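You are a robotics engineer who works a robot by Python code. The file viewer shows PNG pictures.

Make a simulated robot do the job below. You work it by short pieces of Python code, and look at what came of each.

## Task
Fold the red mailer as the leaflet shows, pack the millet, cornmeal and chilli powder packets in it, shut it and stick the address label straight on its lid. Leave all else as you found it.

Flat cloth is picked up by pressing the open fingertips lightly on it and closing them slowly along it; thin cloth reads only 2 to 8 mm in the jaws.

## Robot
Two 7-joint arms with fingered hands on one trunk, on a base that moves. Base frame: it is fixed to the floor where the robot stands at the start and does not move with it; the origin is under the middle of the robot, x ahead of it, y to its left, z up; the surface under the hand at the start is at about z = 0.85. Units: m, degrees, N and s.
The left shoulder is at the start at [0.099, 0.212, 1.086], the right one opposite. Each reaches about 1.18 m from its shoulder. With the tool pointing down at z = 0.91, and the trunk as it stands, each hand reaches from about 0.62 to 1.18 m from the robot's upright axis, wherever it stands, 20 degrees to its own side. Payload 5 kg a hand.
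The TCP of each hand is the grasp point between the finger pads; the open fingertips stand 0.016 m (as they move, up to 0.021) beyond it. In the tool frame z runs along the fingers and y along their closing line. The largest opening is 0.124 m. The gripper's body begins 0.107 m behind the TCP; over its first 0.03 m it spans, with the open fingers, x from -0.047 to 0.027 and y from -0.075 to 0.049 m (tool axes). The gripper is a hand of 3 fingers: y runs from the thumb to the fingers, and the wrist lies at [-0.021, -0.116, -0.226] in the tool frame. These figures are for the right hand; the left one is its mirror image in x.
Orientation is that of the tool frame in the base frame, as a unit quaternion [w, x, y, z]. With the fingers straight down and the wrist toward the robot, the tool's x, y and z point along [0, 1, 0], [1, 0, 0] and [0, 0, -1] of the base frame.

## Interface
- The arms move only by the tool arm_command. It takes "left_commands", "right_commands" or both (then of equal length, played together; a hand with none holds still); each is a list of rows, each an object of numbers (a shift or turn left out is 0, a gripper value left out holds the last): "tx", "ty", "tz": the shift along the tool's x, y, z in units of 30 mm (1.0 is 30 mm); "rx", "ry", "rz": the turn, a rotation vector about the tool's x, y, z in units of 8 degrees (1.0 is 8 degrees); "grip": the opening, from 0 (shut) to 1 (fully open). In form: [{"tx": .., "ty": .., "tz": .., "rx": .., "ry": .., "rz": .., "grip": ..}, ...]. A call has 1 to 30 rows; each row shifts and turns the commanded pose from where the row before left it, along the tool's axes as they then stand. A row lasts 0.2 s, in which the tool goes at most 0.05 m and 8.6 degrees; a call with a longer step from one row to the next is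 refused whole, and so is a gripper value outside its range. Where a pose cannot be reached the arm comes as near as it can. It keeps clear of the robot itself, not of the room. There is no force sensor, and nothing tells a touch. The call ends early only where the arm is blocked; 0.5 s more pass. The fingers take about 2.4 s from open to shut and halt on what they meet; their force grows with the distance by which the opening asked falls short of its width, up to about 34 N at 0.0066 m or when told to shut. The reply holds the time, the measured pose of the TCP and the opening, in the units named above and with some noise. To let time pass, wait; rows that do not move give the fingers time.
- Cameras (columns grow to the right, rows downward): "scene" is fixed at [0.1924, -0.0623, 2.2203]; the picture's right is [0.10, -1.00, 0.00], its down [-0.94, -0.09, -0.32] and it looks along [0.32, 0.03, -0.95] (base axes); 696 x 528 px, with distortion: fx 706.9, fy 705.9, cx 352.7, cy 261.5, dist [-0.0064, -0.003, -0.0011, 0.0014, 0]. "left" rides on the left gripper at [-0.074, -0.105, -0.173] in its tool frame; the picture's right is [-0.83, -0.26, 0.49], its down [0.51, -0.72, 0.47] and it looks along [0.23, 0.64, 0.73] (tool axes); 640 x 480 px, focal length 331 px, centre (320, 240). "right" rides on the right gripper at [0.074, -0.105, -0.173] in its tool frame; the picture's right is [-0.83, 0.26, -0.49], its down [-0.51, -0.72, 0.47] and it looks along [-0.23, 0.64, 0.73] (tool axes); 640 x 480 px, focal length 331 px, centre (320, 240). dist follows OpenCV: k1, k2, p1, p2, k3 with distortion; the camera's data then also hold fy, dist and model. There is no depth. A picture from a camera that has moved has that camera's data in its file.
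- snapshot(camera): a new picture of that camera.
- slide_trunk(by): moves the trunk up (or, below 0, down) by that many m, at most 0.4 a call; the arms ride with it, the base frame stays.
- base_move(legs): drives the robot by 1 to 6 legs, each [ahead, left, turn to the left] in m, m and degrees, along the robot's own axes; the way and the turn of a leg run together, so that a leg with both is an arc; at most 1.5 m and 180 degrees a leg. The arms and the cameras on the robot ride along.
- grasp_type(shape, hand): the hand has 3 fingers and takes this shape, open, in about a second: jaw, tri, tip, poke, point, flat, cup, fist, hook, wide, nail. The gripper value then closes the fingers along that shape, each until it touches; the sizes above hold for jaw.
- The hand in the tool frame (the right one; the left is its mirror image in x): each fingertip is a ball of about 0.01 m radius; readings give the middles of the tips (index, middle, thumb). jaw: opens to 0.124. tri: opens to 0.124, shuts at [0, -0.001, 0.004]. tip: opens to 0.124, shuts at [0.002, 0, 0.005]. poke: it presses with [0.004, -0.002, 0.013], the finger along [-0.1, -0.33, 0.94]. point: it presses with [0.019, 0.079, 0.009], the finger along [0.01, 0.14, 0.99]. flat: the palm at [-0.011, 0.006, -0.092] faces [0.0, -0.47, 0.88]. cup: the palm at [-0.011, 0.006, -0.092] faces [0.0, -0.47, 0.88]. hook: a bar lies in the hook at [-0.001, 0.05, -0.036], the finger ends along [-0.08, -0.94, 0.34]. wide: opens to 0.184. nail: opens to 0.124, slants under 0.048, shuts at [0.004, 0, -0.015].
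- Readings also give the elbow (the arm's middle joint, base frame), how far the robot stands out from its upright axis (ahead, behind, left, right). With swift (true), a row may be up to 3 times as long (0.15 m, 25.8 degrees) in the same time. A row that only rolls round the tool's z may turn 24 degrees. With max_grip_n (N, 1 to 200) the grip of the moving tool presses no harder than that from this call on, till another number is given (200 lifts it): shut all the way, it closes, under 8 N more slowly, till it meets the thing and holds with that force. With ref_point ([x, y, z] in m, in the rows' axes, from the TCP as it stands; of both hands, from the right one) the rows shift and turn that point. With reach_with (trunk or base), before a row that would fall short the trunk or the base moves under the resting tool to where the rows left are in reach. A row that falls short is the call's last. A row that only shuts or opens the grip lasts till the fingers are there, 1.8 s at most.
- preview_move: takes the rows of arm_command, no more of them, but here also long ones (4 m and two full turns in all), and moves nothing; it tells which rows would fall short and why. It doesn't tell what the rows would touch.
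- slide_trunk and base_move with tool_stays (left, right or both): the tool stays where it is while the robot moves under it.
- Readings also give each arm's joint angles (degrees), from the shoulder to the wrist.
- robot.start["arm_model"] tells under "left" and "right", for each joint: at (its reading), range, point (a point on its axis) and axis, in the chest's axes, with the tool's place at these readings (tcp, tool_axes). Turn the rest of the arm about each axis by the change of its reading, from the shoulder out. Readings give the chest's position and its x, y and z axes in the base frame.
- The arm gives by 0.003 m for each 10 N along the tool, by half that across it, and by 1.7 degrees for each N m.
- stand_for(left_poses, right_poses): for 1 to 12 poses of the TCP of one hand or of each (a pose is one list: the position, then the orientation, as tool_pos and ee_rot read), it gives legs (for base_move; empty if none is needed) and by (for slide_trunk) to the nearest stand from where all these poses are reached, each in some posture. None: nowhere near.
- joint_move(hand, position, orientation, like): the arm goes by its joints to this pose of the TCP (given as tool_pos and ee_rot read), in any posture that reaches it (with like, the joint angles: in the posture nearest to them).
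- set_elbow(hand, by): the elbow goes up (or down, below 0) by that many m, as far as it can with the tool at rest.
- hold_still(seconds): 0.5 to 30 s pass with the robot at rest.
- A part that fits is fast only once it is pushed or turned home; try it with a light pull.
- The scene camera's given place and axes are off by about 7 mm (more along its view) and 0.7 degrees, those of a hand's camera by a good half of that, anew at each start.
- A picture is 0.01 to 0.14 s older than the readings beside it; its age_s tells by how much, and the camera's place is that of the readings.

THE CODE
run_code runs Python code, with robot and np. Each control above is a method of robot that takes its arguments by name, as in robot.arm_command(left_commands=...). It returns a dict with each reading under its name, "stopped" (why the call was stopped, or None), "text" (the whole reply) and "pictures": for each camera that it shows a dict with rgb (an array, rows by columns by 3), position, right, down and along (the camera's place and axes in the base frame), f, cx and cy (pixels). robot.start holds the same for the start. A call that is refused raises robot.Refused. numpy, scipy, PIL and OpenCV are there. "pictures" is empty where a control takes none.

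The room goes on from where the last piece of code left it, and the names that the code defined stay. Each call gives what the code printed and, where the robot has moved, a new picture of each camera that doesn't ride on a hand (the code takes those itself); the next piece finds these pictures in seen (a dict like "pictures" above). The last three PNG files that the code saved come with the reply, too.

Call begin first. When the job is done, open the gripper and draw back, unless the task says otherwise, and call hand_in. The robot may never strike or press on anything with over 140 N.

Request:
begin()

```text
The code runs in /workdir/runs/start0.
time: 0.0
left_tool_pos: [0.7518, 0.2268, 1.1418]
left_ee_rot: [0.0, 0.707, 0.707, 0.0]
left_opening: 0.1237
left_shape: jaw
left_fingertips: [[-0.009, 0.0708, 0.0033], [0.0158, 0.0709, 0.0047], [0.0001, -0.0718, 0.0023]]
left_joint angles: [114.6, 39.3, -35.0, 106.8, 58.0, -115.2, 42.2]
left_elbow: [0.4806, 0.4994, 1.0354]
right_tool_pos: [0.6218, -0.3071, 1.0723]
right_ee_rot: [0.0, 0.707, 0.707, 0.0]
right_opening: 0.1238
right_shape: jaw
right_fingertips: [[0.0086, 0.0708, 0.0039], [-0.0162, 0.072, 0.0051], [0.0006, -0.0723, 0.0016]]
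right_joint angles: [102.1, 61.8, -28.7, 127.5, -108.0, 107.1, -131.5]
right_elbow: [0.3303, -0.6264, 1.0154]
trunk travel left (down, up): [-0.275, 0.288]
robot x, y, heading: [0.0031, -0.0036, 0.0]
stands out: [0.847, 0.297, 0.595, 0.721]
chest position: [0.0832, 0.0001, 1.0979]
chest axes: [[0.8074, 0.0, -0.59], [0.0, 1.0, 0.0], [0.59, 0.0, 0.8074]]
at 0 s; pictures: scene
```

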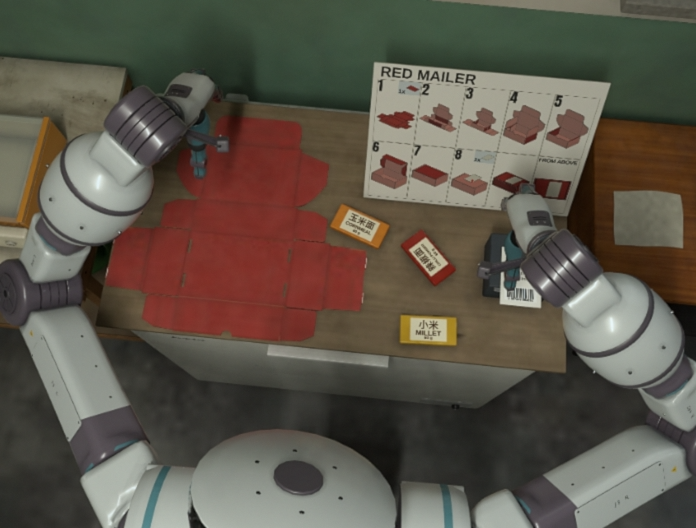

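```python
from PIL import Image
import cv2, json
print(robot.start.keys())
print({k:v for k,v in robot.start.items() if k not in('pictures','text')})
P={}
for c in ['scene','left','right']:
    r=robot.snapshot(camera=c)
    p=r['pictures'][c]; P[c]=p
    print(c,{k:v for k,v in p.items() if k!='rgb'})
Image.fromarray(P['left']['rgb']).save('l.png'); Image.fromarray(P['right']['rgb']).save('r.png')
Image.fromarray(P['scene']['rgb'][40:240,350:630]).resize((1400,1000),Image.LANCZOS).save('s.png')
```

```text
dict_keys(['stopped', 'text', 'time', 'left_tool_pos', 'left_ee_rot', 'left_opening', 'left_shape', 'left_fingertips', 'left_joint angles', 'left_elbow', 'right_tool_pos', 'right_ee_rot', 'right_opening', 'right_shape', 'right_fingertips', 'right_joint angles', 'right_elbow', 'trunk travel left (down, up)', 'robot x, y, heading', 'stands out', 'chest position', 'chest axes', 'pictures', 'arm_model'])
{'stopped': None, 'time': 0.0, 'left_tool_pos': [0.7518, 0.2268, 1.1418], 'left_ee_rot': [0.0, 0.707, 0.707, 0.0], 'left_opening': 0.1237, 'left_shape': 'jaw', 'left_fingertips': [[-0.009, 0.0708, 0.0033], [0.0158, 0.0709, 0.0047], [0.0001, -0.0718, 0.0023]], 'left_joint angles': [114.6, 39.3, -35.0, 106.8, 58.0, -115.2, 42.2], 'left_elbow': [0.4806, 0.4994, 1.0354], 'right_tool_pos': [0.6218, -0.3071, 1.0723], 'right_ee_rot': [0.0, 0.707, 0.707, 0.0], 'right_opening': 0.1238, 'right_shape': 'jaw', 'right_fingertips': [[0.0086, 0.0708, 0.0039], [-0.0162, 0.072, 0.0051], [0.0006, -0.0723, 0.0016]], 'right_joint angles': [102.1, 61.8, -28.7, 127.5, -108.0, 107.1, -131.5], 'right_elbow': [0.3303, -0.6264, 1.0154], 'trunk travel left (down, up)': [-0.275, 0.288], 'robot x, y, heading': [0.0031, -0.0036, 0.0], 'stands out': [0.847, 0.297, 0.595, 0.721], 'chest position': [0.0832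, 0.0001, 1.0979], 'chest axes': [[0.8074, 0.0, -0.59], [0.0, 1.0, 0.0], [0.59, 0.0, 0.8074]], 'arm_model': {'left': {'at': [114.56, 39.27, -35.05, 106.77, 58.04, -115.17, 42.2], 'range': [[-66.0, 170.0], [-23.0, 147.0], [-147.0, 147.0], [2.0, 144.0], [-164.0, 164.0], [-115.0, 115.0], [-172.0, 172.0]], 'point': [[0.02, 0.1279, 0.0], [0.02, 0.2117, 0.0], [0.1211, 0.3026, 0.0462], [0.3565, 0.4986, 0.1861], [0.3506, 0.4298, 0.3145], [0.2868, 0.2471, 0.5442], [0.3394, 0.2471, 0.5282]], 'axis': [[0.0, -1.0, 0.0], [-0.4157, 0.0, 0.9095], [-0.7041, -0.633, -0.3218], [0.71, -0.6338, -0.3069], [0.2124, 0.6083, -0.7647], [-0.1938, -0.7408, -0.6431], [-0.9572, -0.0009, 0.2895]], 'slides': [False, False, False, False, False, False, False], 'tcp': [0.5134, 0.226, 0.4305], 'tool_axes': [[-0.0009, 1.0, 0.0002], [0.8072, 0.0006, 0.5902], [0.5902, 0.0007, -0.8072]]}, 'right': {'at': [102.12, 61.77, -28.75, 127.45, -108.04, 107.12, -131.46], 'range': [[-66.0, 170.0], [-23.0, 147.0], [-147.0, 147.0], [2.0, 144.0], [-164.0, 164.0], [-115.0, 115.0], [-172.0, 172.0]], 'point': [[0.02, -0.128, 0.0], [0.02, -0.2117, 0.0], [0.0864, -0.3382, 0.0143], [0.2495, -0.6251, 0.0815], [0.2538, -0.544, 0.2026], [0.2242, -0.3289, 0.41], [0.2769, -0.3289, 0.3941]], 'axis': [[0.0, -1.0, 0.0], [0.21, 0.0, -0.9777], [0.4625, -0.881, 0.0993], [-0.8562, -0.4147, 0.308], [-0.0985, 0.7164, 0.6907], [-0.217, 0.6619, -0.7175], [0.9572, -0.0001, -0.2895]], 'slides': [False, False, False, False, False, False, False], 'tcp': [0.4508, -0.3075, 0.2963], 'tool_axes': [[0.0, 1.0, -0.0003], [0.8073, 0.0002, 0.5902], [0.5902, -0.0002, -0.8073]]}}}
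scene {'position': array([ 0.1924, -0.0623,  2.2203]), 'right': array([ 0.0969, -0.9953,  0.    ]), 'down': array([-0.9441, -0.0919, -0.3166]), 'along': array([ 0.3152,  0.0307, -0.9485]), 'f': 706.9, 'cx': 352.7, 'cy': 261.5, 'fy': 705.9, 'dist': array([-0.0064, -0.003 , -0.0011,  0.0014,  0.    ]), 'model': 'radial', 'age_s': 0.105}
left {'position': array([0.6486, 0.1526, 1.3158]), 'right': array([-0.2599, -0.8299, -0.4937]), 'down': array([-0.7228,  0.5063, -0.4704]), 'along': array([ 0.6403,  0.2346, -0.7314]), 'f': 331.2, 'cx': 320.0, 'cy': 240.0, 'age_s': 0.047}
right {'position': array([ 0.5166, -0.2347,  1.2451]), 'right': array([ 0.2612, -0.8298,  0.4932]), 'down': array([-0.7216, -0.5073, -0.4712]), 'along': array([ 0.6411, -0.2329, -0.7312]), 'f': 331.2, 'cx': 320.0, 'cy': 240.0, 'age_s': 0.039}
at 0 s; pictures: l.png, r.png, s.png
```

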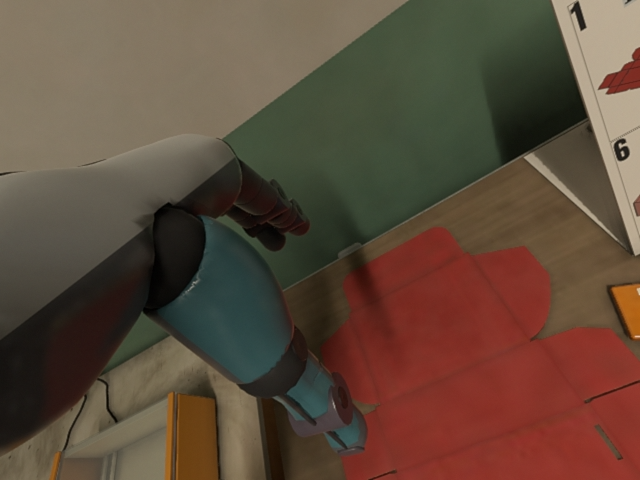

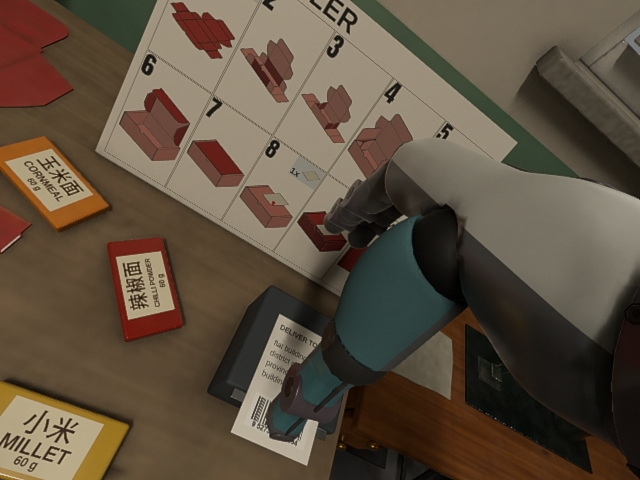

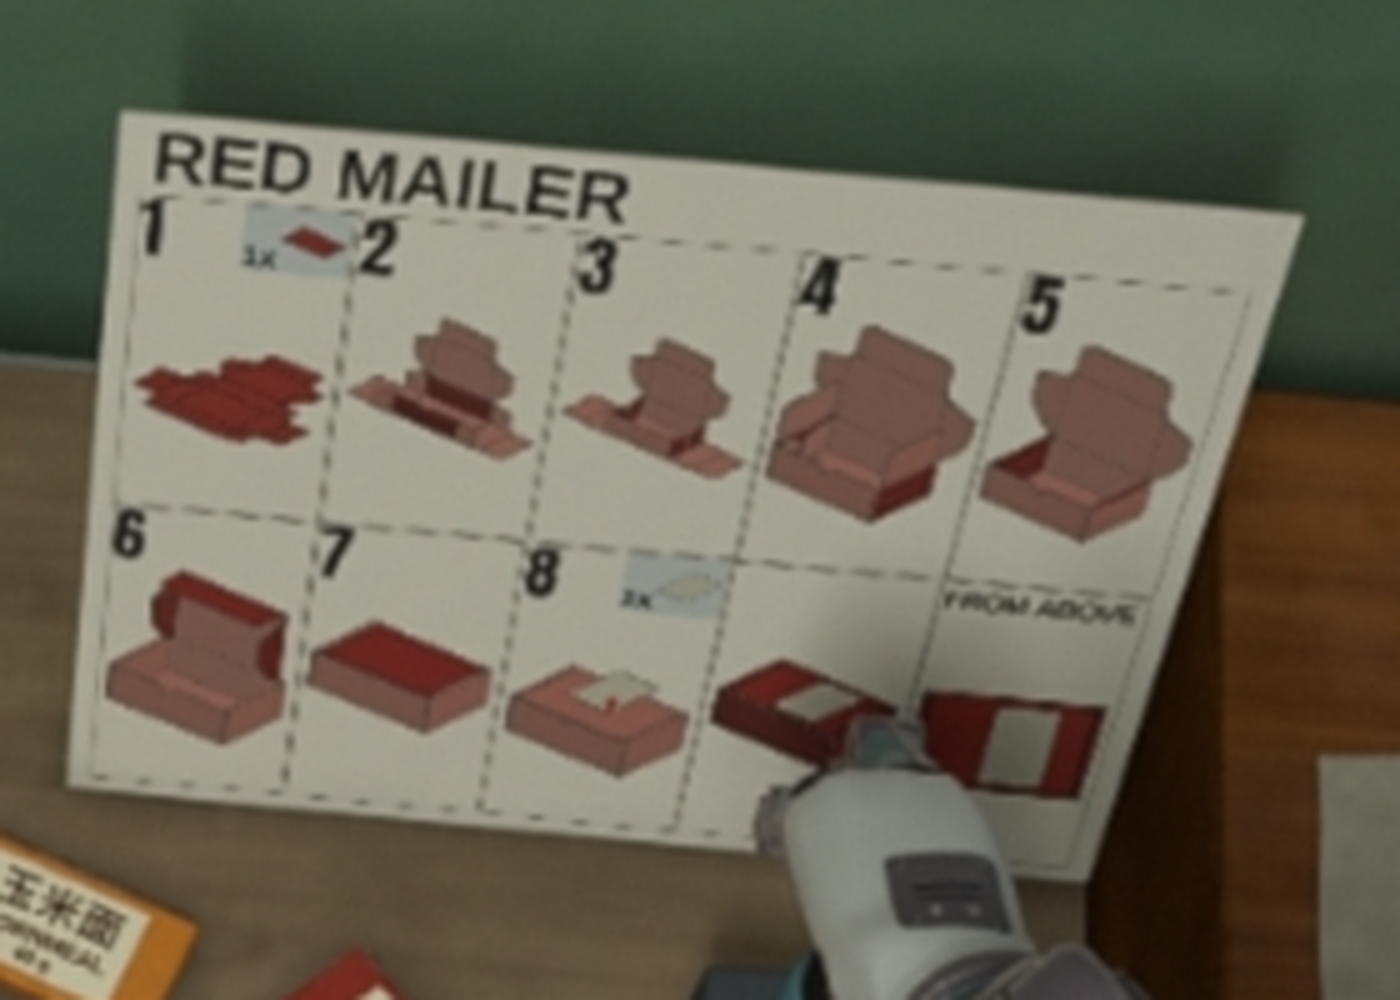

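```python
from scipy.spatial.transform import Rotation as Rot
import time
np.set_printoptions(precision=4,suppress=True,linewidth=150)
S={'last':robot.start}
def q2R(q): return Rot.from_quat([q[1],q[2],q[3],q[0]]).as_matrix()
def R2q(R):
    q=Rot.from_matrix(R).as_quat(); return [float(q[3]),float(q[0]),float(q[1]),float(q[2])]
def upd(r):
    if 'left_tool_pos' in r: S['last']=r
    if r.get('stopped'): print('STOPPED:',r['stopped'])
    return r
def pose(h):
    r=S['last']; return np.array(r[h+'_tool_pos']),q2R(r[h+'_ee_rot'])
def snap(c):
    r=robot.snapshot(camera=c); return r['pictures'][c]
def ray(p,u,v):
    fy=p.get('fy',p['f'])
    x=(u-p['cx'])/p['f']; y=(v-p['cy'])/fy
    if 'dist' in p:
        K=np.array([[p['f'],0,p['cx']],[0,fy,p['cy']],[0,0,1]])
        x,y=cv2.undistortPoints(np.array([[[u,v]]],float),K,np.array(p['dist']))[0,0]
    d=np.array(p['along'])+x*np.array(p['right'])+y*np.array(p['down'])
    return np.array(p['position']),d/np.linalg.norm(d)
def onz(p,u,v,z):
    o,d=ray(p,u,v); return o+d*(z-o[2])/d[2]
def proj(p,X):
    X=np.atleast_2d(np.array(X,float))-np.array(p['position'])
    c=np.stack([X@np.array(p['right']),X@np.array(p['down']),X@np.array(p['along'])],1)
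    x=c[:,0]/c[:,2]; y=c[:,1]/c[:,2]
    if 'dist' in p:
        k1,k2,p1,p2,k3=p['dist']; r2=x*x+y*y; f=1+k1*r2+k2*r2*r2+k3*r2**3
        x,y=x*f+2*p1*x*y+p2*(r2+2*x*x), y*f+p1*(r2+2*y*y)+2*p2*x*y
    return np.stack([p['cx']+p['f']*x,p['cy']+p.get('fy',p['f'])*y],1)
def tri(obs):
    A=np.zeros((3,3));b=np.zeros(3)
    for p,u,v in obs:
        o,d=ray(p,u,v); M=np.eye(3)-np.outer(d,d); A+=M; b+=M@o
    X=np.linalg.solve(A,b)
    return X,[ (proj(p,X)[0]-[u,v]).round(1).tolist() for p,u,v in obs]
def ortho(p,x0,x1,y0,y1,z,res=0.0005,grid=0.05):
    # up = +x, left = +y
    xs=np.arange(x1,x0,-res); ys=np.arange(y1,y0,-res)
    Y,X=np.meshgrid(ys,xs)
    uv=proj(p,np.stack([X.ravel(),Y.ravel(),np.full(X.size,z)],1)).astype(np.float32)
    im=cv2.remap(p['rgb'],uv[:,0].reshape(X.shape),uv[:,1].reshape(X.shape),cv2.INTER_CUBIC)
    im=np.ascontiguousarray(im)
    if grid:
        for x in np.arange(np.ceil(x0/grid)*grid,x1,grid):
            r=int(round((x1-x)/res)); cv2.line(im,(0,r),(12,r),(255,255,0),1); cv2.putText(im,'%.2f'%x,(14,r+4),0,0.4,(255,255,0),1)
            for y in np.arange(np.ceil(y0/grid)*grid,y1,grid):
                c=int(round((y1-y)/res)); cv2.drawMarker(im,(c,r),(0,255,255),cv2.MARKER_CROSS,5,1)
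        for y in np.arange(np.ceil(y0/grid)*grid,y1,grid):
            c=int(round((y1-y)/res)); cv2.line(im,(c,0),(c,10),(255,255,0),1); cv2.putText(im,'%.2f'%y,(c-14,22),0,0.4,(255,255,0),1)
    return im
def save(im,n,s=1,g=1.0):
    if isinstance(im,dict): im=im['rgb']
    if g!=1.0: im=(255*(im/255.)**g).astype(np.uint8)
    I=Image.fromarray(im)
    if s!=1: I=I.resize((int(I.width*s),int(I.height*s)),Image.LANCZOS)
    I.save(n)
print(tri([(P['scene'],332,226),(P['right'],-5,160)]))
print(tri([(P['scene'],389,224),(P['right'],109,205)]))
print(tri([(P['scene'],363,196),(P['right'],96,151),(P['left'],636,255)]))
print(tri([(P['scene'],374,62),(P['scene'],374,62.01),(P['left'],530,-60)]))
save(ortho(P['scene'],0.42,1.0,-0.45,0.45,0.85,res=0.0007),'o.png',g=0.8)
```

```text
(array([0.7307, 0.0343, 0.8243]), [[-0.1, 0.1], [0.3, -0.2]])
(array([ 0.7493, -0.086 ,  0.8223]), [[0.3, -0.6], [-0.9, 0.5]])
(array([ 0.7845, -0.0382,  0.8652]), [[5.7, 2.1], [-6.1, -4.5], [-8.2, 0.3]])
(array([ 0.9118, -0.0278,  1.1673]), [[-0.8, -1.5], [-0.8, -1.5], [8.0, 1.4]])
at 0 s; pictures: o.png
```

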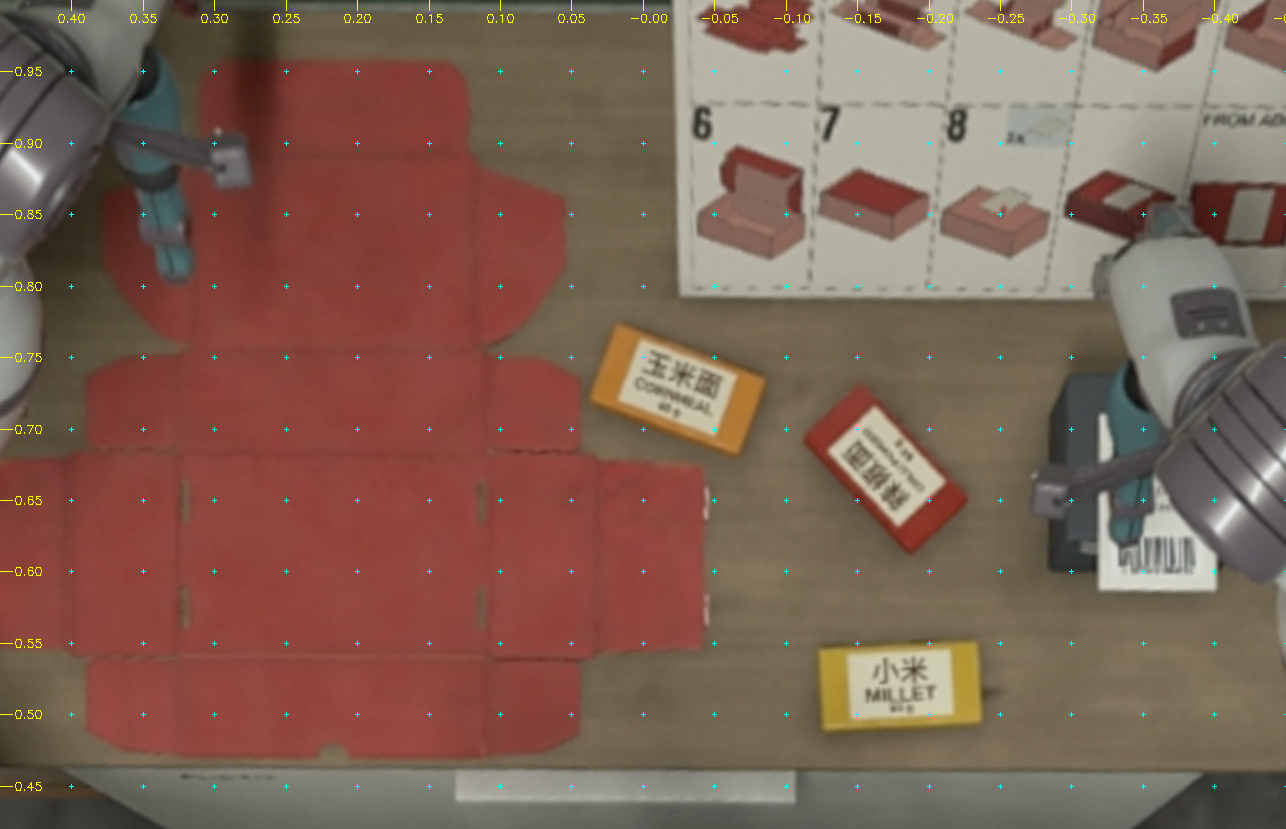

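```python
from scipy.spatial.transform import Slerp
CMD={h:pose(h) for h in('left','right')}
GR={'left':1.0,'right':1.0}
RD=np.array([[0,1,0],[1,0,0],[0,0,-1.]]).T
def Rx(a): return Rot.from_euler('x',a,degrees=True).as_matrix()
def Ry(a): return Rot.from_euler('y',a,degrees=True).as_matrix()
def Rz(a): return Rot.from_euler('z',a,degrees=True).as_matrix()
def ang(Ra,Rb): return np.degrees(np.linalg.norm(Rot.from_matrix(Ra.T@Rb).as_rotvec()))
def interp(a,b,step=0.03,rstep=7,n=None):
    (p0,R0),(p1,R1)=a,b
    if n is None: n=max(1,int(np.ceil(max(np.linalg.norm(p1-p0)/step,ang(R0,R1)/rstep))))
    rv=Rot.from_matrix(R0.T@R1).as_rotvec()
    return [(p0+(p1-p0)*i/n,R0@Rot.from_rotvec(rv*i/n).as_matrix()) for i in range(1,n+1)]
def mkrows(start,poses,grip=None):
    rows=[];p,R=start
    for i,(p1,R1) in enumerate(poses):
        t=R.T@(np.array(p1)-p)/0.03; rv=np.degrees(Rot.from_matrix(R.T@R1).as_rotvec())/8
        row=dict(tx=float(t[0]),ty=float(t[1]),tz=float(t[2]),rx=float(rv[0]),ry=float(rv[1]),rz=float(rv[2]))
        if grip is not None: row['grip']=float(grip[i] if hasattr(grip,'__len__') else grip)
        rows.append(row);p,R=np.array(p1),R1
    return rows
def sync(h=None):
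    for k in([h] if h else ['left','right']): CMD[k]=pose(k)
def rep(hs=('left','right')):
    for h in hs:
        p,R=pose(h); print(h,'pos',p,'err',((p-CMD[h][0])*1000).round(1),'ang %.1f'%ang(R,CMD[h][1]),'open',S['last'][h+'_opening'],'t',S['last']['time'])
def play(paths,grips={},quiet=False,**kw):
    n=max(len(v) for v in paths.values())
    paths={h:list(v)+[v[-1]]*(n-len(v)) for h,v in paths.items()}
    for i in range(0,n,30):
        args={}
        for h,v in paths.items():
            g=grips.get(h)
            if g is not None and hasattr(g,'__len__'): g=(list(g)+[g[-1]]*n)[i:i+30]
            args[h+'_commands']=mkrows(CMD[h],v[i:i+30],g)
        r=upd(robot.arm_command(**args,**kw))
        for h,v in paths.items(): CMD[h]=(np.array(v[i:i+30][-1][0]),v[i:i+30][-1][1])
        if r.get('stopped'):
            print(r['text']); rep(paths.keys()); sync(); return False
    if not quiet: rep(paths.keys())
    return True
def path(h,wps,step=0.03,rstep=7,start=None):
    cur=start or CMD[h]; out=[]
    for w in wps:
        if isinstance(w,tuple): p,R=w
        else: p,R=w,cur[1]
        p=cur[0] if p is None else np.array(p,float)
        R=cur[1] if R is None else R
        out+=interp(cur,(p,R),step,rstep); cur=(p,R)
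    return out
def go(h,*wps,step=0.03,rstep=7,grip=None,quiet=False,**kw):
    return play({h:path(h,wps,step,rstep)},{h:grip} if grip is not None else {},quiet=quiet,**kw)
def prev(h,*wps):
    cur=CMD[h]; ps=[]
    for w in wps:
        p,R=w if isinstance(w,tuple) else (w,cur[1])
        ps.append((np.array(p,float),R)); cur=ps[-1]
    r=robot.preview_move(**{h+'_commands':mkrows(CMD[h],ps)}); print(r['text']); return r
def grip(h,g,**kw):
    r=upd(robot.arm_command(**{h+'_commands':[{'grip':float(g)}]},**kw)); print(h,'opening',r[h+'_opening'],r[h+'_fingertips']); return r
CAMT={'left':np.array([-0.074,-0.105,-0.173]),'right':np.array([0.074,-0.105,-0.173])}
CAMR={}
for h in('left','right'):
    p,R=pose(h); CAMR[h]=R.T@np.stack([P[h]['right'],P[h]['down'],P[h]['along']],1); CAMT[h]=R.T@(P[h]['position']-p)
print(CAMR,CAMT)
prev('right',([0.62,-0.22,1.05],Ry(-25)@RD))
prev('right',([0.66,-0.22,1.08],Ry(-25)@RD))
```

```text
{'left': array([[-0.8299,  0.5063,  0.2346],
       [-0.2599, -0.7228,  0.6403],
       [ 0.4937,  0.4704,  0.7314]]), 'right': array([[-0.8298, -0.5073, -0.2329],
       [ 0.2612, -0.7216,  0.6411],
       [-0.4932,  0.4712,  0.7312]])} {'left': array([-0.0742, -0.1032, -0.174 ]), 'right': array([ 0.0724, -0.1052, -0.1728])}
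right hand would fall short: row 1 (row 1: joint 4 at its end (1 is at the shoulder); short by 0.01 m and 3.0 degrees; the last pose is in reach with the trunk moved by -0.1 m; with reach_with the robot looks for a place from which the rows are in reach)
right fingertips at the last pose, as now bent (base frame): [[0.686, -0.211, 1.075], [0.687, -0.236, 1.075], [0.555, -0.22, 1.017]]
every row is in reach
right fingertips at the last pose, as now bent (base frame): [[0.726, -0.211, 1.105], [0.727, -0.236, 1.105], [0.595, -0.22, 1.047]]
at 0 s; pictures: scene
```

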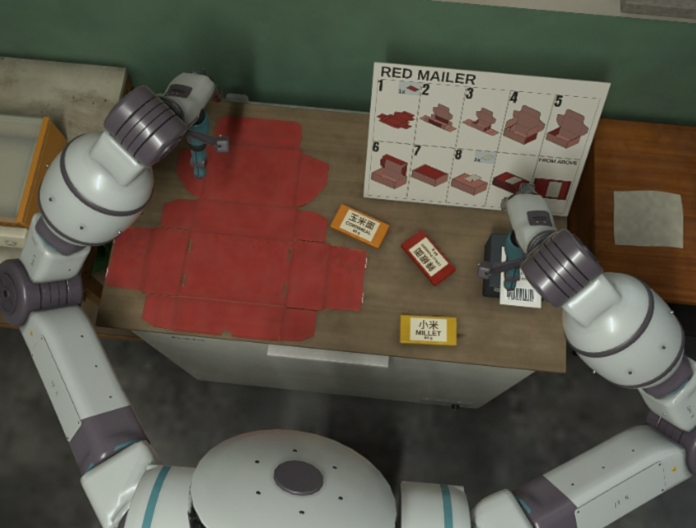

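```python
go('right',([0.69,-0.24,1.03],Ry(-10)@RD))
p1=snap('right'); save(p1,'a.png',2,0.8)
go('right',([0.69,-0.38,1.03],Ry(-10)@RD))
p2=snap('right'); save(p2,'b.png',2,0.8)
```

```text
right pos [ 0.6909 -0.2407  1.0254] err [ 0.9 -0.7 -4.6] ang 0.6 open 0.1238 t 1.4
right pos [ 0.689  -0.3811  1.0314] err [-1.  -1.1  1.4] ang 0.3 open 0.1238 t 2.8
at 3 s; pictures: scene, a.png, b.png
```

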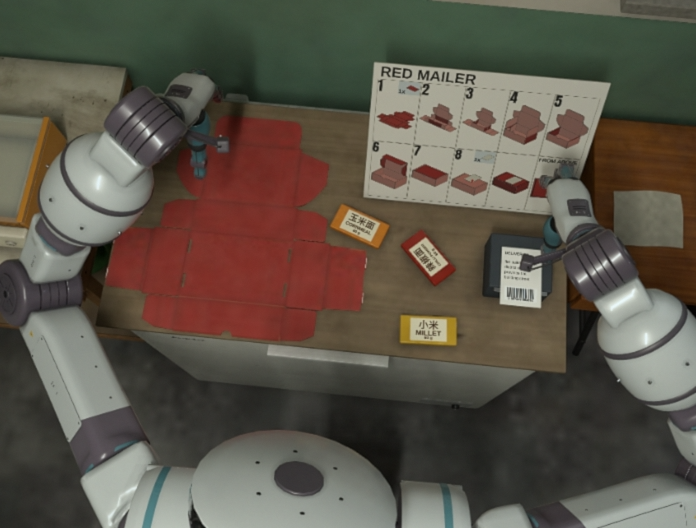

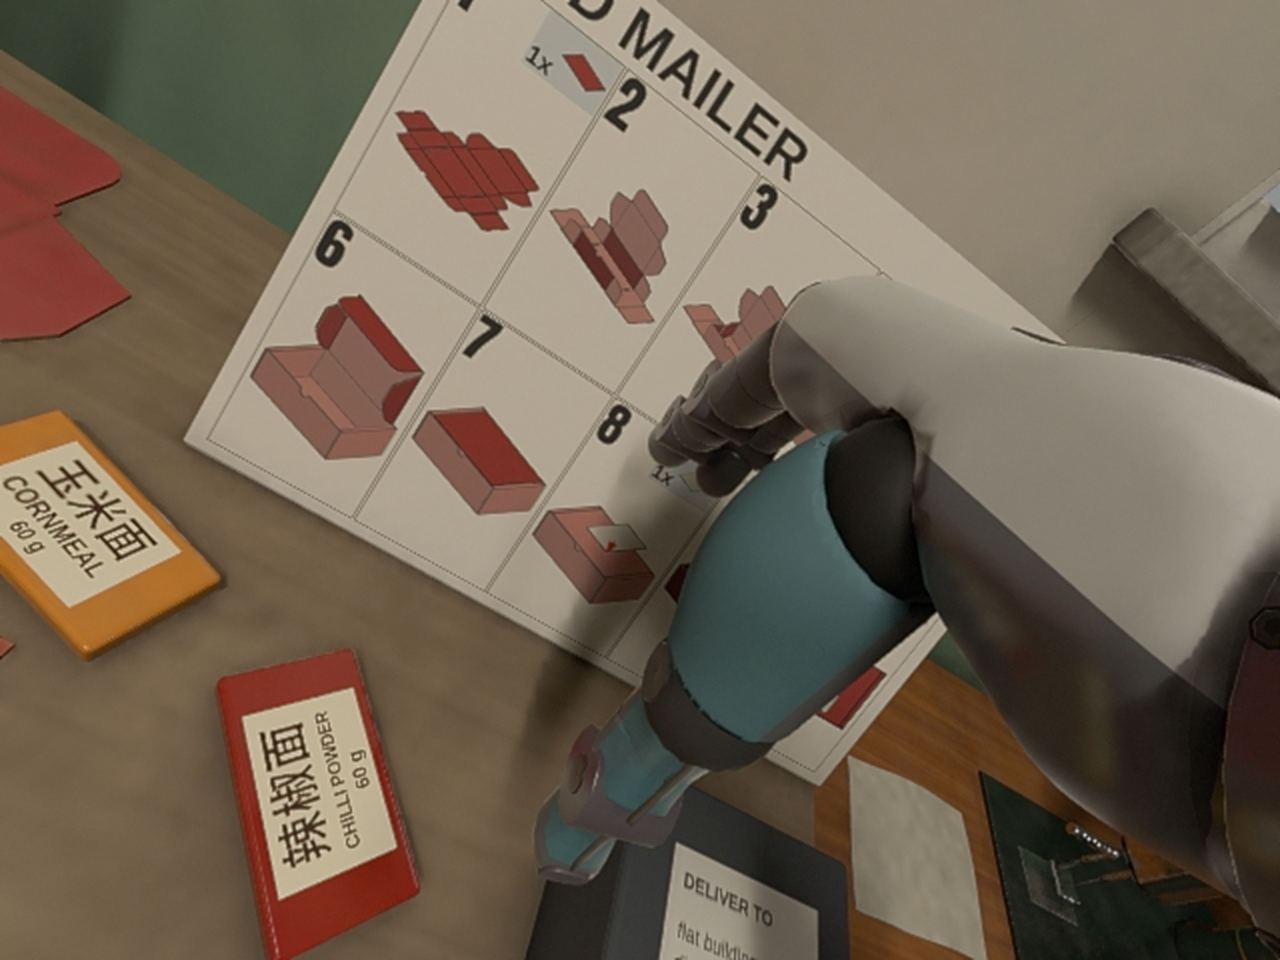

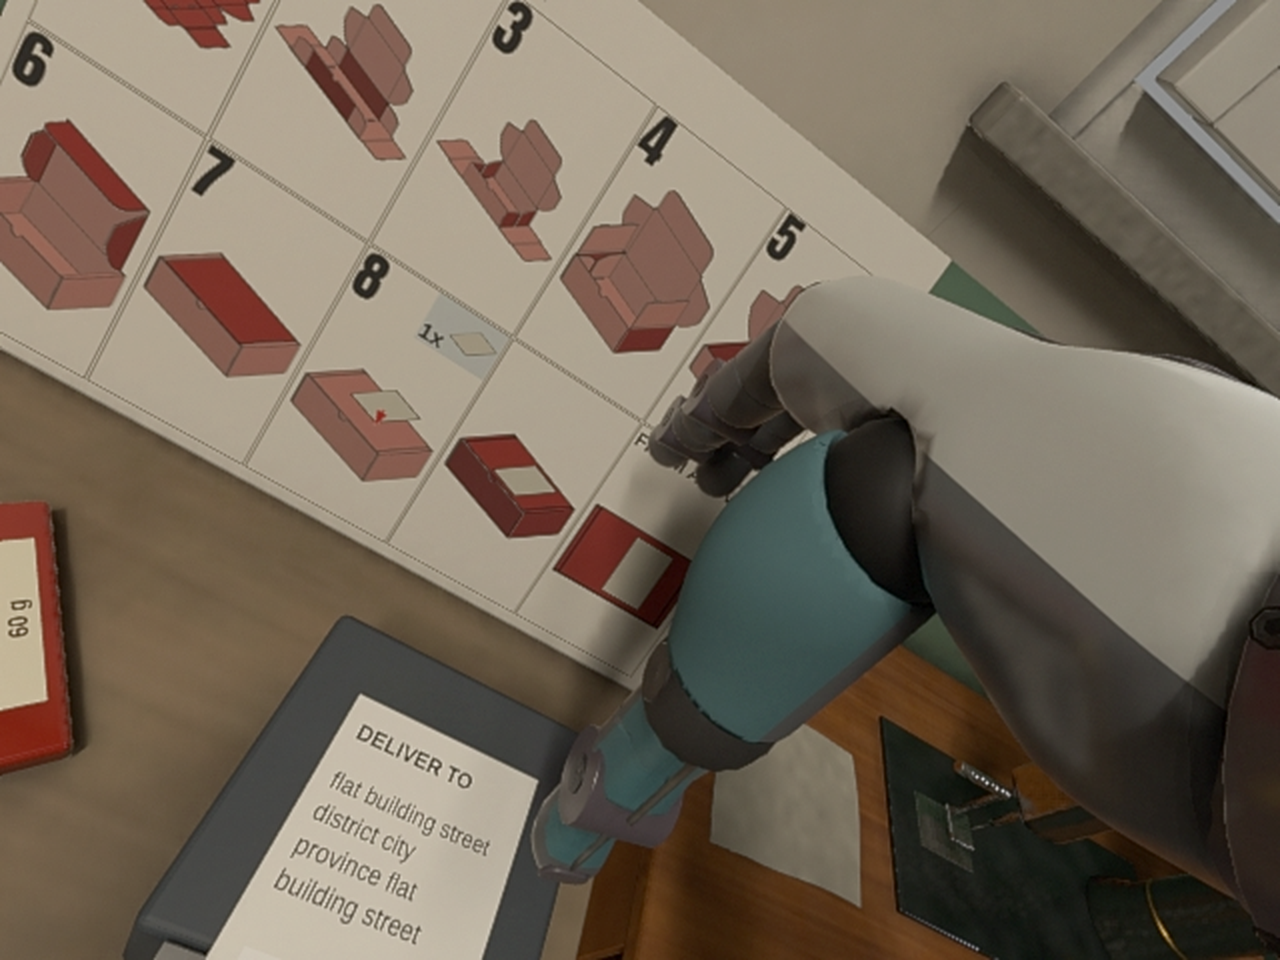

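```python
go('right',([0.70,-0.48,1.03],Ry(-12)@RD))
p3=snap('right'); save(p3,'c.png',2,0.8)
sc=P['scene']
BL=tri([(sc,363,196),(p1,93,220)]); print(BL)
BR=tri([(sc,567,216),(p1,410,391)]); print(BR)
TR=tri([(sc,611,83),(p2,475,131)]); print(TR)
def planeview(p,O,U,V,u0,u1,v0,v1,res):
    us=np.arange(u0,u1,res); vs=np.arange(v1,v0,-res); A,B=np.meshgrid(us,vs)
    X=O+A[...,None]*U+B[...,None]*V
    uv=proj(p,X.reshape(-1,3)).astype(np.float32)
    return cv2.remap(p['rgb'],uv[:,0].reshape(A.shape),uv[:,1].reshape(A.shape),cv2.INTER_CUBIC)
O=BL[0];U=BR[0]-O;U/=np.linalg.norm(U);V=TR[0]-BR[0];V-=U*(U@V);print(np.linalg.norm(V));V/=np.linalg.norm(V)
save(planeview(p2,O,U,V,0.05,0.42,0.0,0.28,0.00027),'a.png',g=0.8)
save(planeview(p3,O,U,V,0.15,0.42,0.0,0.28,0.00025),'b.png',g=0.8)
```

```text
right pos [ 0.7009 -0.4821  1.0282] err [ 0.9 -2.1 -1.8] ang 0.1 open 0.1238 t 4.1
(array([ 0.8122, -0.0271,  0.8198]), [[1.3, -1.6], [-4.4, 1.3]])
(array([ 0.77  , -0.4443,  0.8863]), [[0.6, 2.2], [-0.4, -4.3]])
(array([ 0.9336, -0.4618,  1.1227]), [[4.8, 1.8], [-6.6, -5.3]])
0.2855395685932867
at 4 s; pictures: scene, c.png, a.png, b.png
```

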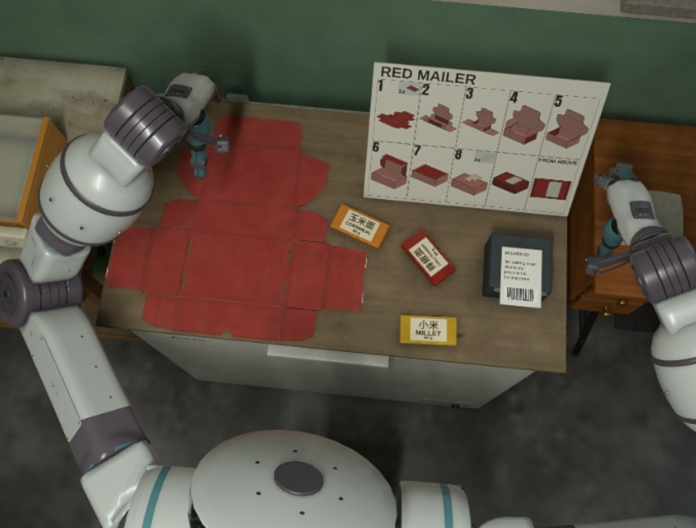

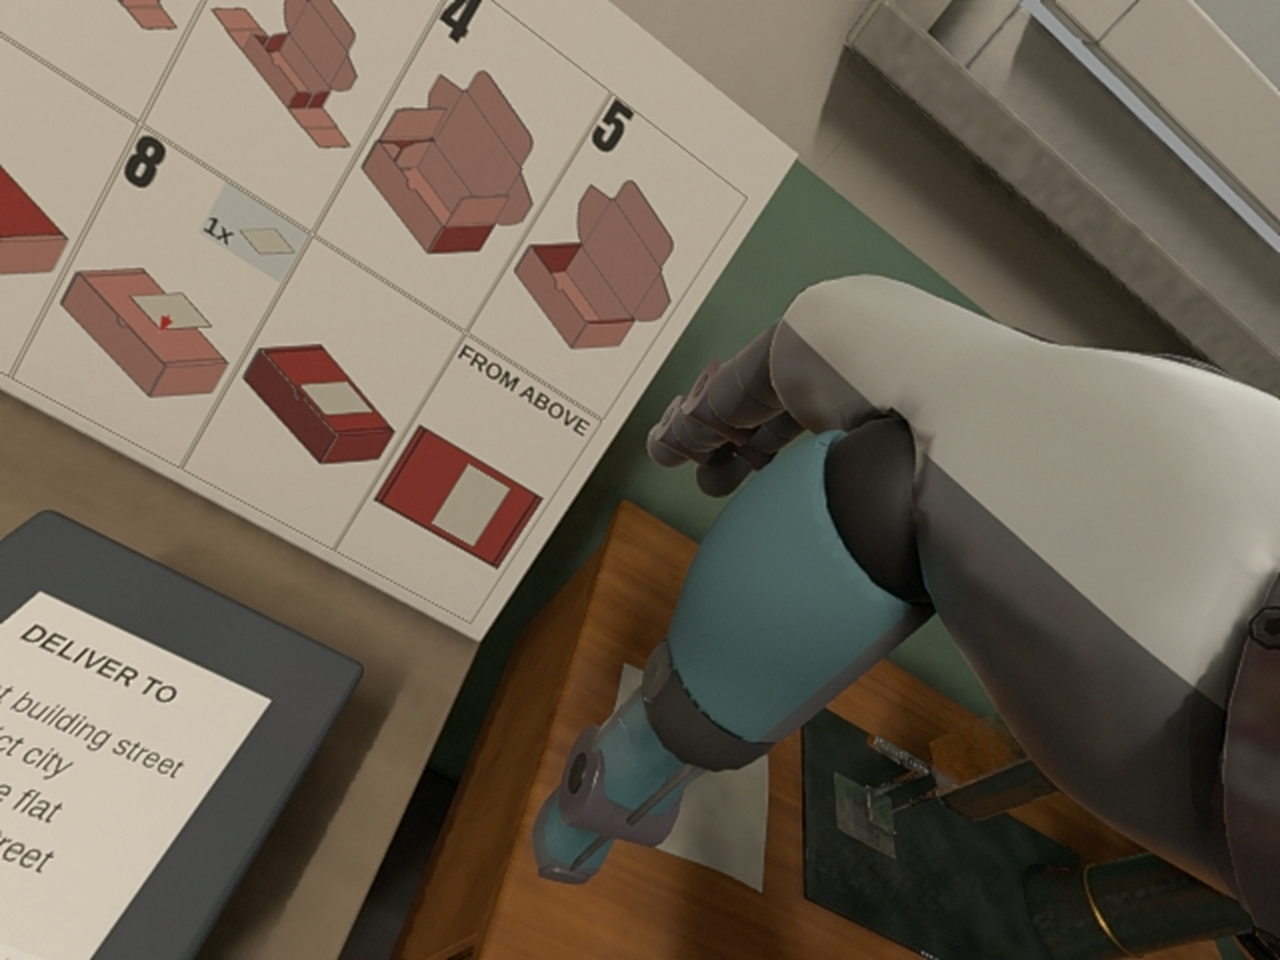

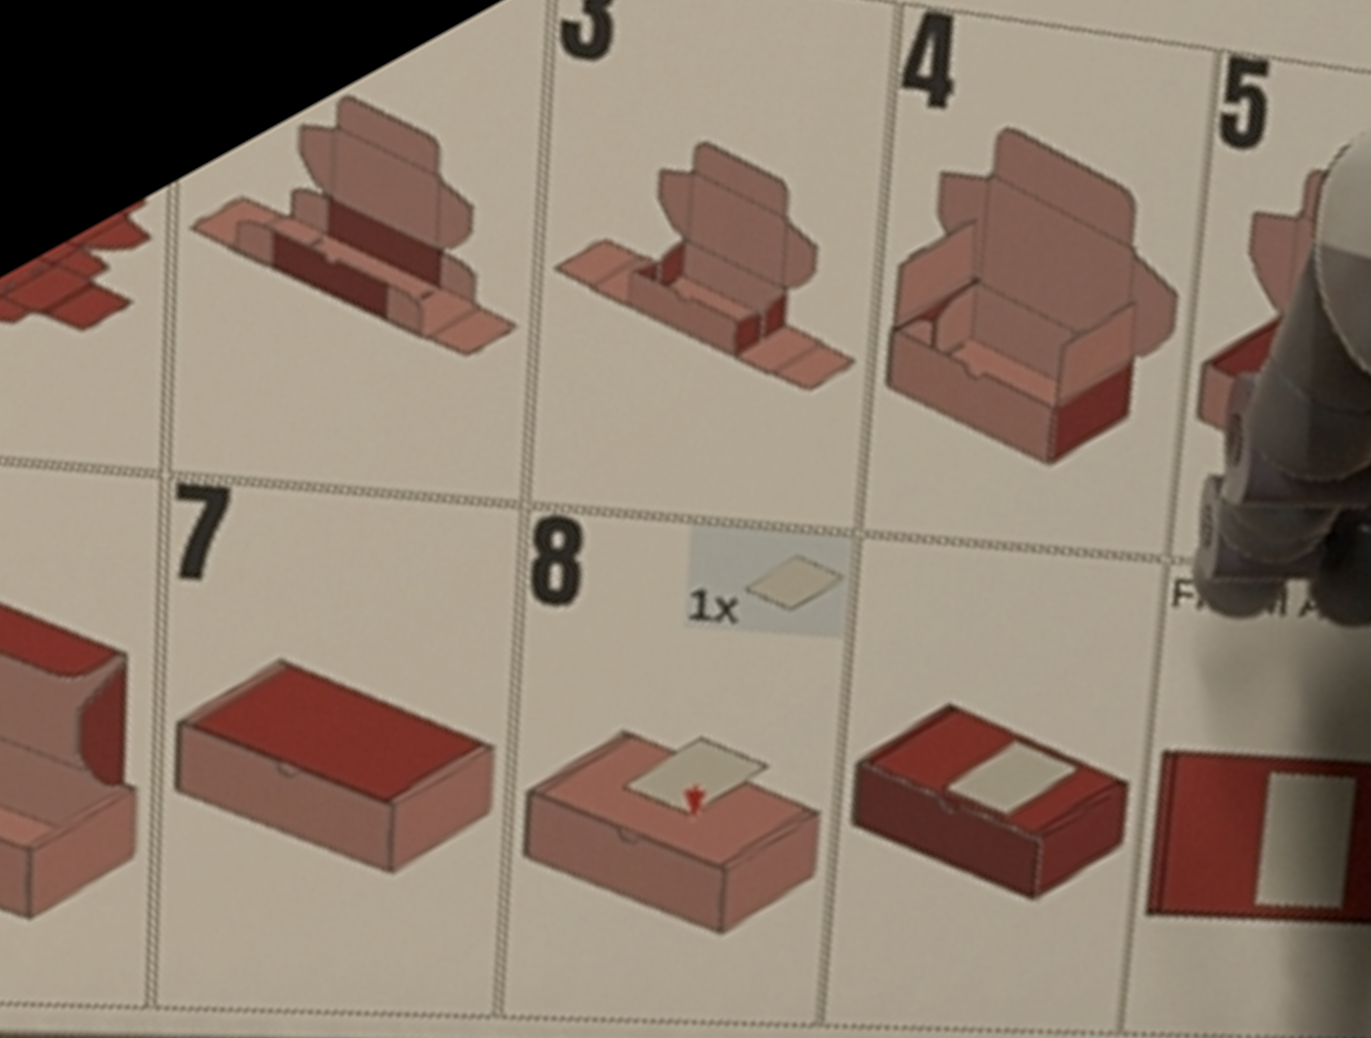

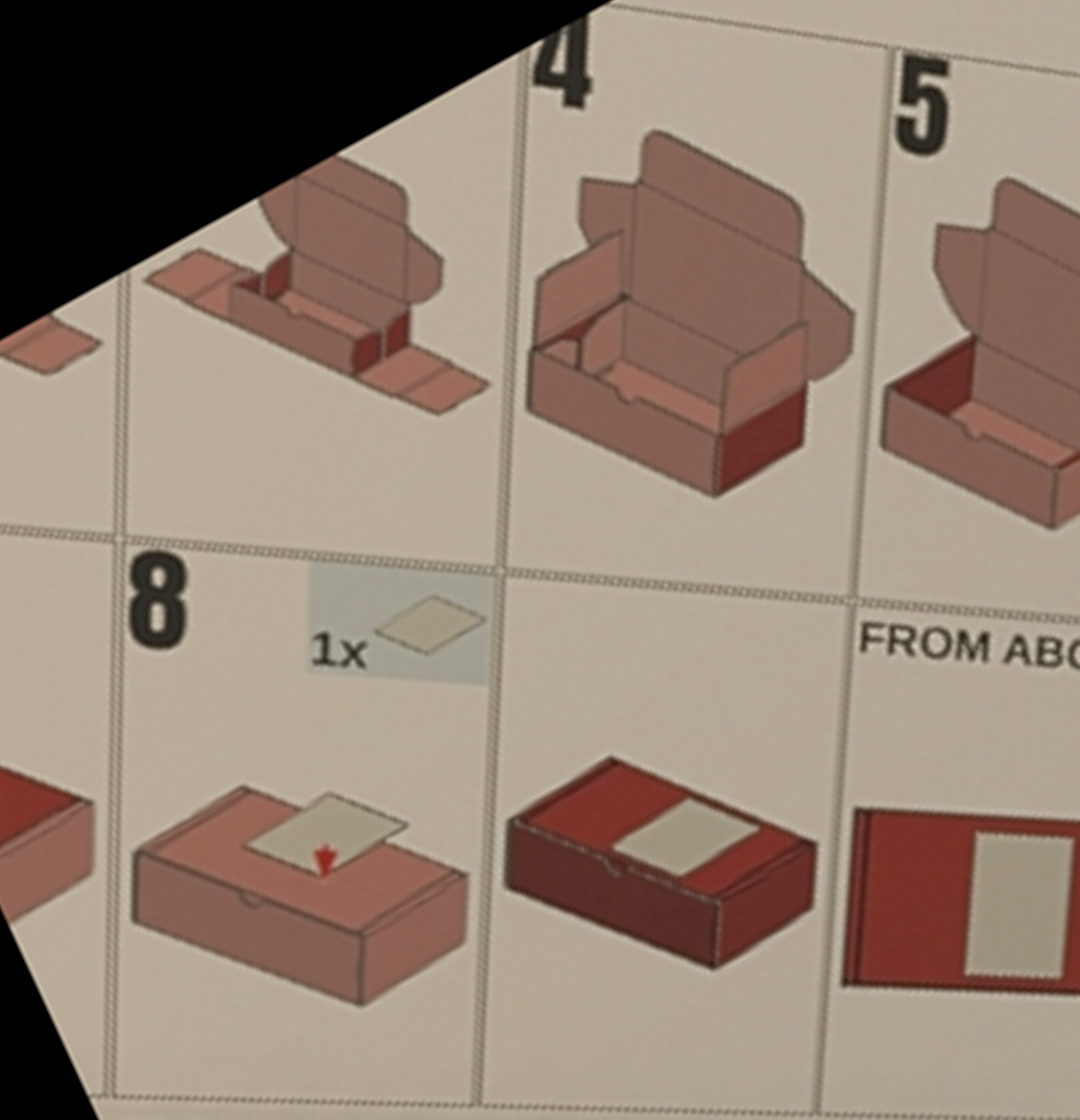

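```python
go('right',([0.62,-0.48,1.12],RD))
prev('right',([0.62,-0.48,1.12],Rz(-60)@RD),([0.62,-0.48,1.12],Rz(-110)@RD))
prev('left',([0.70,0.40,1.14],Rz(60)@RD),([0.62,0.48,1.14],Rz(110)@RD))
xs=[]
for i in range(6):
    r=upd(robot.hold_still(seconds=0.5)); xs.append(list(r['right_tool_pos'])+list(r['right_ee_rot'])+list(r['left_tool_pos']))
print(np.array(xs)); print(r['text'])
```

```text
right pos [ 0.6186 -0.4811  1.1175] err [-1.4 -1.1 -2.5] ang 0.1 open 0.1238 t 5.6
right hand would fall short: row 2 (row 2: joint 1, 6 at its end (1 is at the shoulder); short by 0.001 m and 46.0 degrees; another posture of the arm reaches the last pose; with reach_with the robot looks for a place from which the rows are in reach)
right fingertips at the last pose, as now bent (base frame): [[0.604, -0.55, 1.115], [0.58, -0.543, 1.114], [0.645, -0.413, 1.117]]
left hand would fall short: row 2 (row 2: joint 1, 6 at its end (1 is at the shoulder); short by 0.089 m and 39.0 degrees; another posture of the arm reaches the last pose; with reach_with the robot looks for a place from which the rows are in reach)
left fingertips at the last pose, as now bent (base frame): [[0.603, 0.549, 1.137], [0.58, 0.54, 1.136], [0.644, 0.411, 1.139]]
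[[ 0.6216 -0.481   1.1184 -0.001   0.707   0.707  -0.001   0.7518  0.2268  1.1418]
 [ 0.6216 -0.481   1.1182  0.      0.707   0.707  -0.002   0.7518  0.2268  1.1418]
 [ 0.6216 -0.481   1.1182  0.      0.707   0.707  -0.002   0.7518  0.2268  1.1418]
 [ 0.6216 -0.481   1.1182  0.      0.707   0.707  -0.002   0.7518  0.2268  1.1418]
 [ 0.6216 -0.481   1.1182  0.      0.707   0.707  -0.002   0.7518  0.2268  1.1418]
 [ 0.6216 -0.481   1.1182  0.      0.707   0.707  -0.002   0.7518  0.2268  1.1418]]
time: 8.7
left_tool_pos: [0.7518, 0.2268, 1.1418]
left_ee_rot: [0.0, 0.707, 0.707, 0.0]
left_opening: 0.1237
left_shape: jaw
left_fingertips: [[-0.009, 0.0708, 0.0033], [0.0158, 0.0709, 0.0047], [0.0001, -0.0718, 0.0023]]
left_joint angles: [114.5, 39.3, -35.1, 106.8, 58.0, -115.1, 42.2]
left_elbow: [0.4806, 0.4994, 1.0354]
right_tool_pos: [0.6216, -0.481, 1.1182]
right_ee_rot: [0.0, 0.707, 0.707, -0.002]
right_opening: 0.1238
right_shape: jaw
right_fingertips: [[0.0086, 0.0708, 0.0039], [-0.0162, 0.072, 0.0051], [0.0006, -0.0723, 0.0016]]
right_joint angles: [98.9, 79.0, -23.8, 114.0, -98.1, 96.3, -151.8]
right_elbow: [0.2052, -0.6764, 1.0658]
trunk travel left (down, up): [-0.275, 0.288]
robot x, y, heading: [0.0031, -0.0036, 0.0]
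stands out: [0.847, 0.297, 0.595, 0.765]
chest position: [0.0831, 0.0001, 1.0983]
chest axes: [[0.8076, 0.0, -0.5898], [0.0, 1.0, 0.0], [0.5898, 0.0, 0.8076]]
at 9 s; pictures: scene
```

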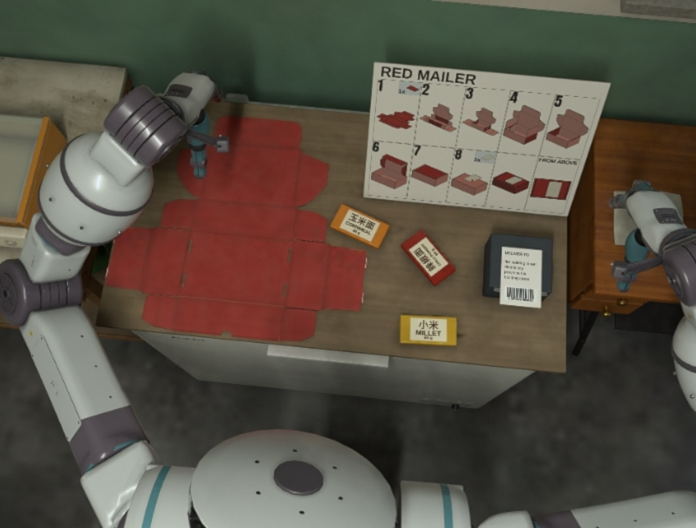

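```python
sync()
play({'right':path('right',[([0.62,-0.48,1.12],Rz(-60)@RD)]),'left':path('left',[([0.70,0.40,1.14],Rz(60)@RD)])})
save(snap('left'),'a.png',1.3,0.7); save(snap('right'),'b.png',1.3,0.7)
print(S['last']['text'])
```

```text
right pos [ 0.6186 -0.4788  1.1221] err [-1.4  1.2  2.1] ang 0.5 open 0.1238 t 11.3
left pos [0.6993 0.3989 1.1439] err [-0.7 -1.1  3.9] ang 0.2 open 0.1236 t 11.3
time: 11.3
left_tool_pos: [0.6993, 0.3989, 1.1439]
left_ee_rot: [0.0, 0.26, 0.966, 0.001]
left_opening: 0.1236
left_shape: jaw
left_fingertips: [[-0.009, 0.0708, 0.0033], [0.0158, 0.0709, 0.0047], [0.0001, -0.0718, 0.0023]]
left_joint angles: [158.2, 60.1, -94.9, 107.6, 73.8, -115.4, 95.6]
left_elbow: [0.327, 0.6102, 1.2273]
right_tool_pos: [0.6186, -0.4788, 1.1221]
right_ee_rot: [-0.003, 0.966, 0.26, 0.003]
right_opening: 0.1238
right_shape: jaw
right_fingertips: [[0.0086, 0.0708, 0.0039], [-0.0162, 0.072, 0.0051], [0.0006, -0.0723, 0.0016]]
right_joint angles: [162.8, 74.3, -97.1, 116.9, -107.3, 115.3, -89.9]
right_elbow: [0.2324, -0.6651, 1.1792]
left joints allow a turn about the tool's z of: [200.0, -10.0]
right joints allow a turn about the tool's z of: [0.0, -70.0]
trunk travel left (down, up): [-0.275, 0.288]
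robot x, y, heading: [0.0031, -0.0036, 0.0]
stands out: [0.756, 0.297, 0.692, 0.746]
chest position: [0.0822, 0.0008, 1.0996]
chest axes: [[0.8077, -0.0001, -0.5896], [0.0001, 1.0, -0.0001], [0.5896, 0.0, 0.8077]]
at 11 s; pictures: scene, a.png, b.png
```

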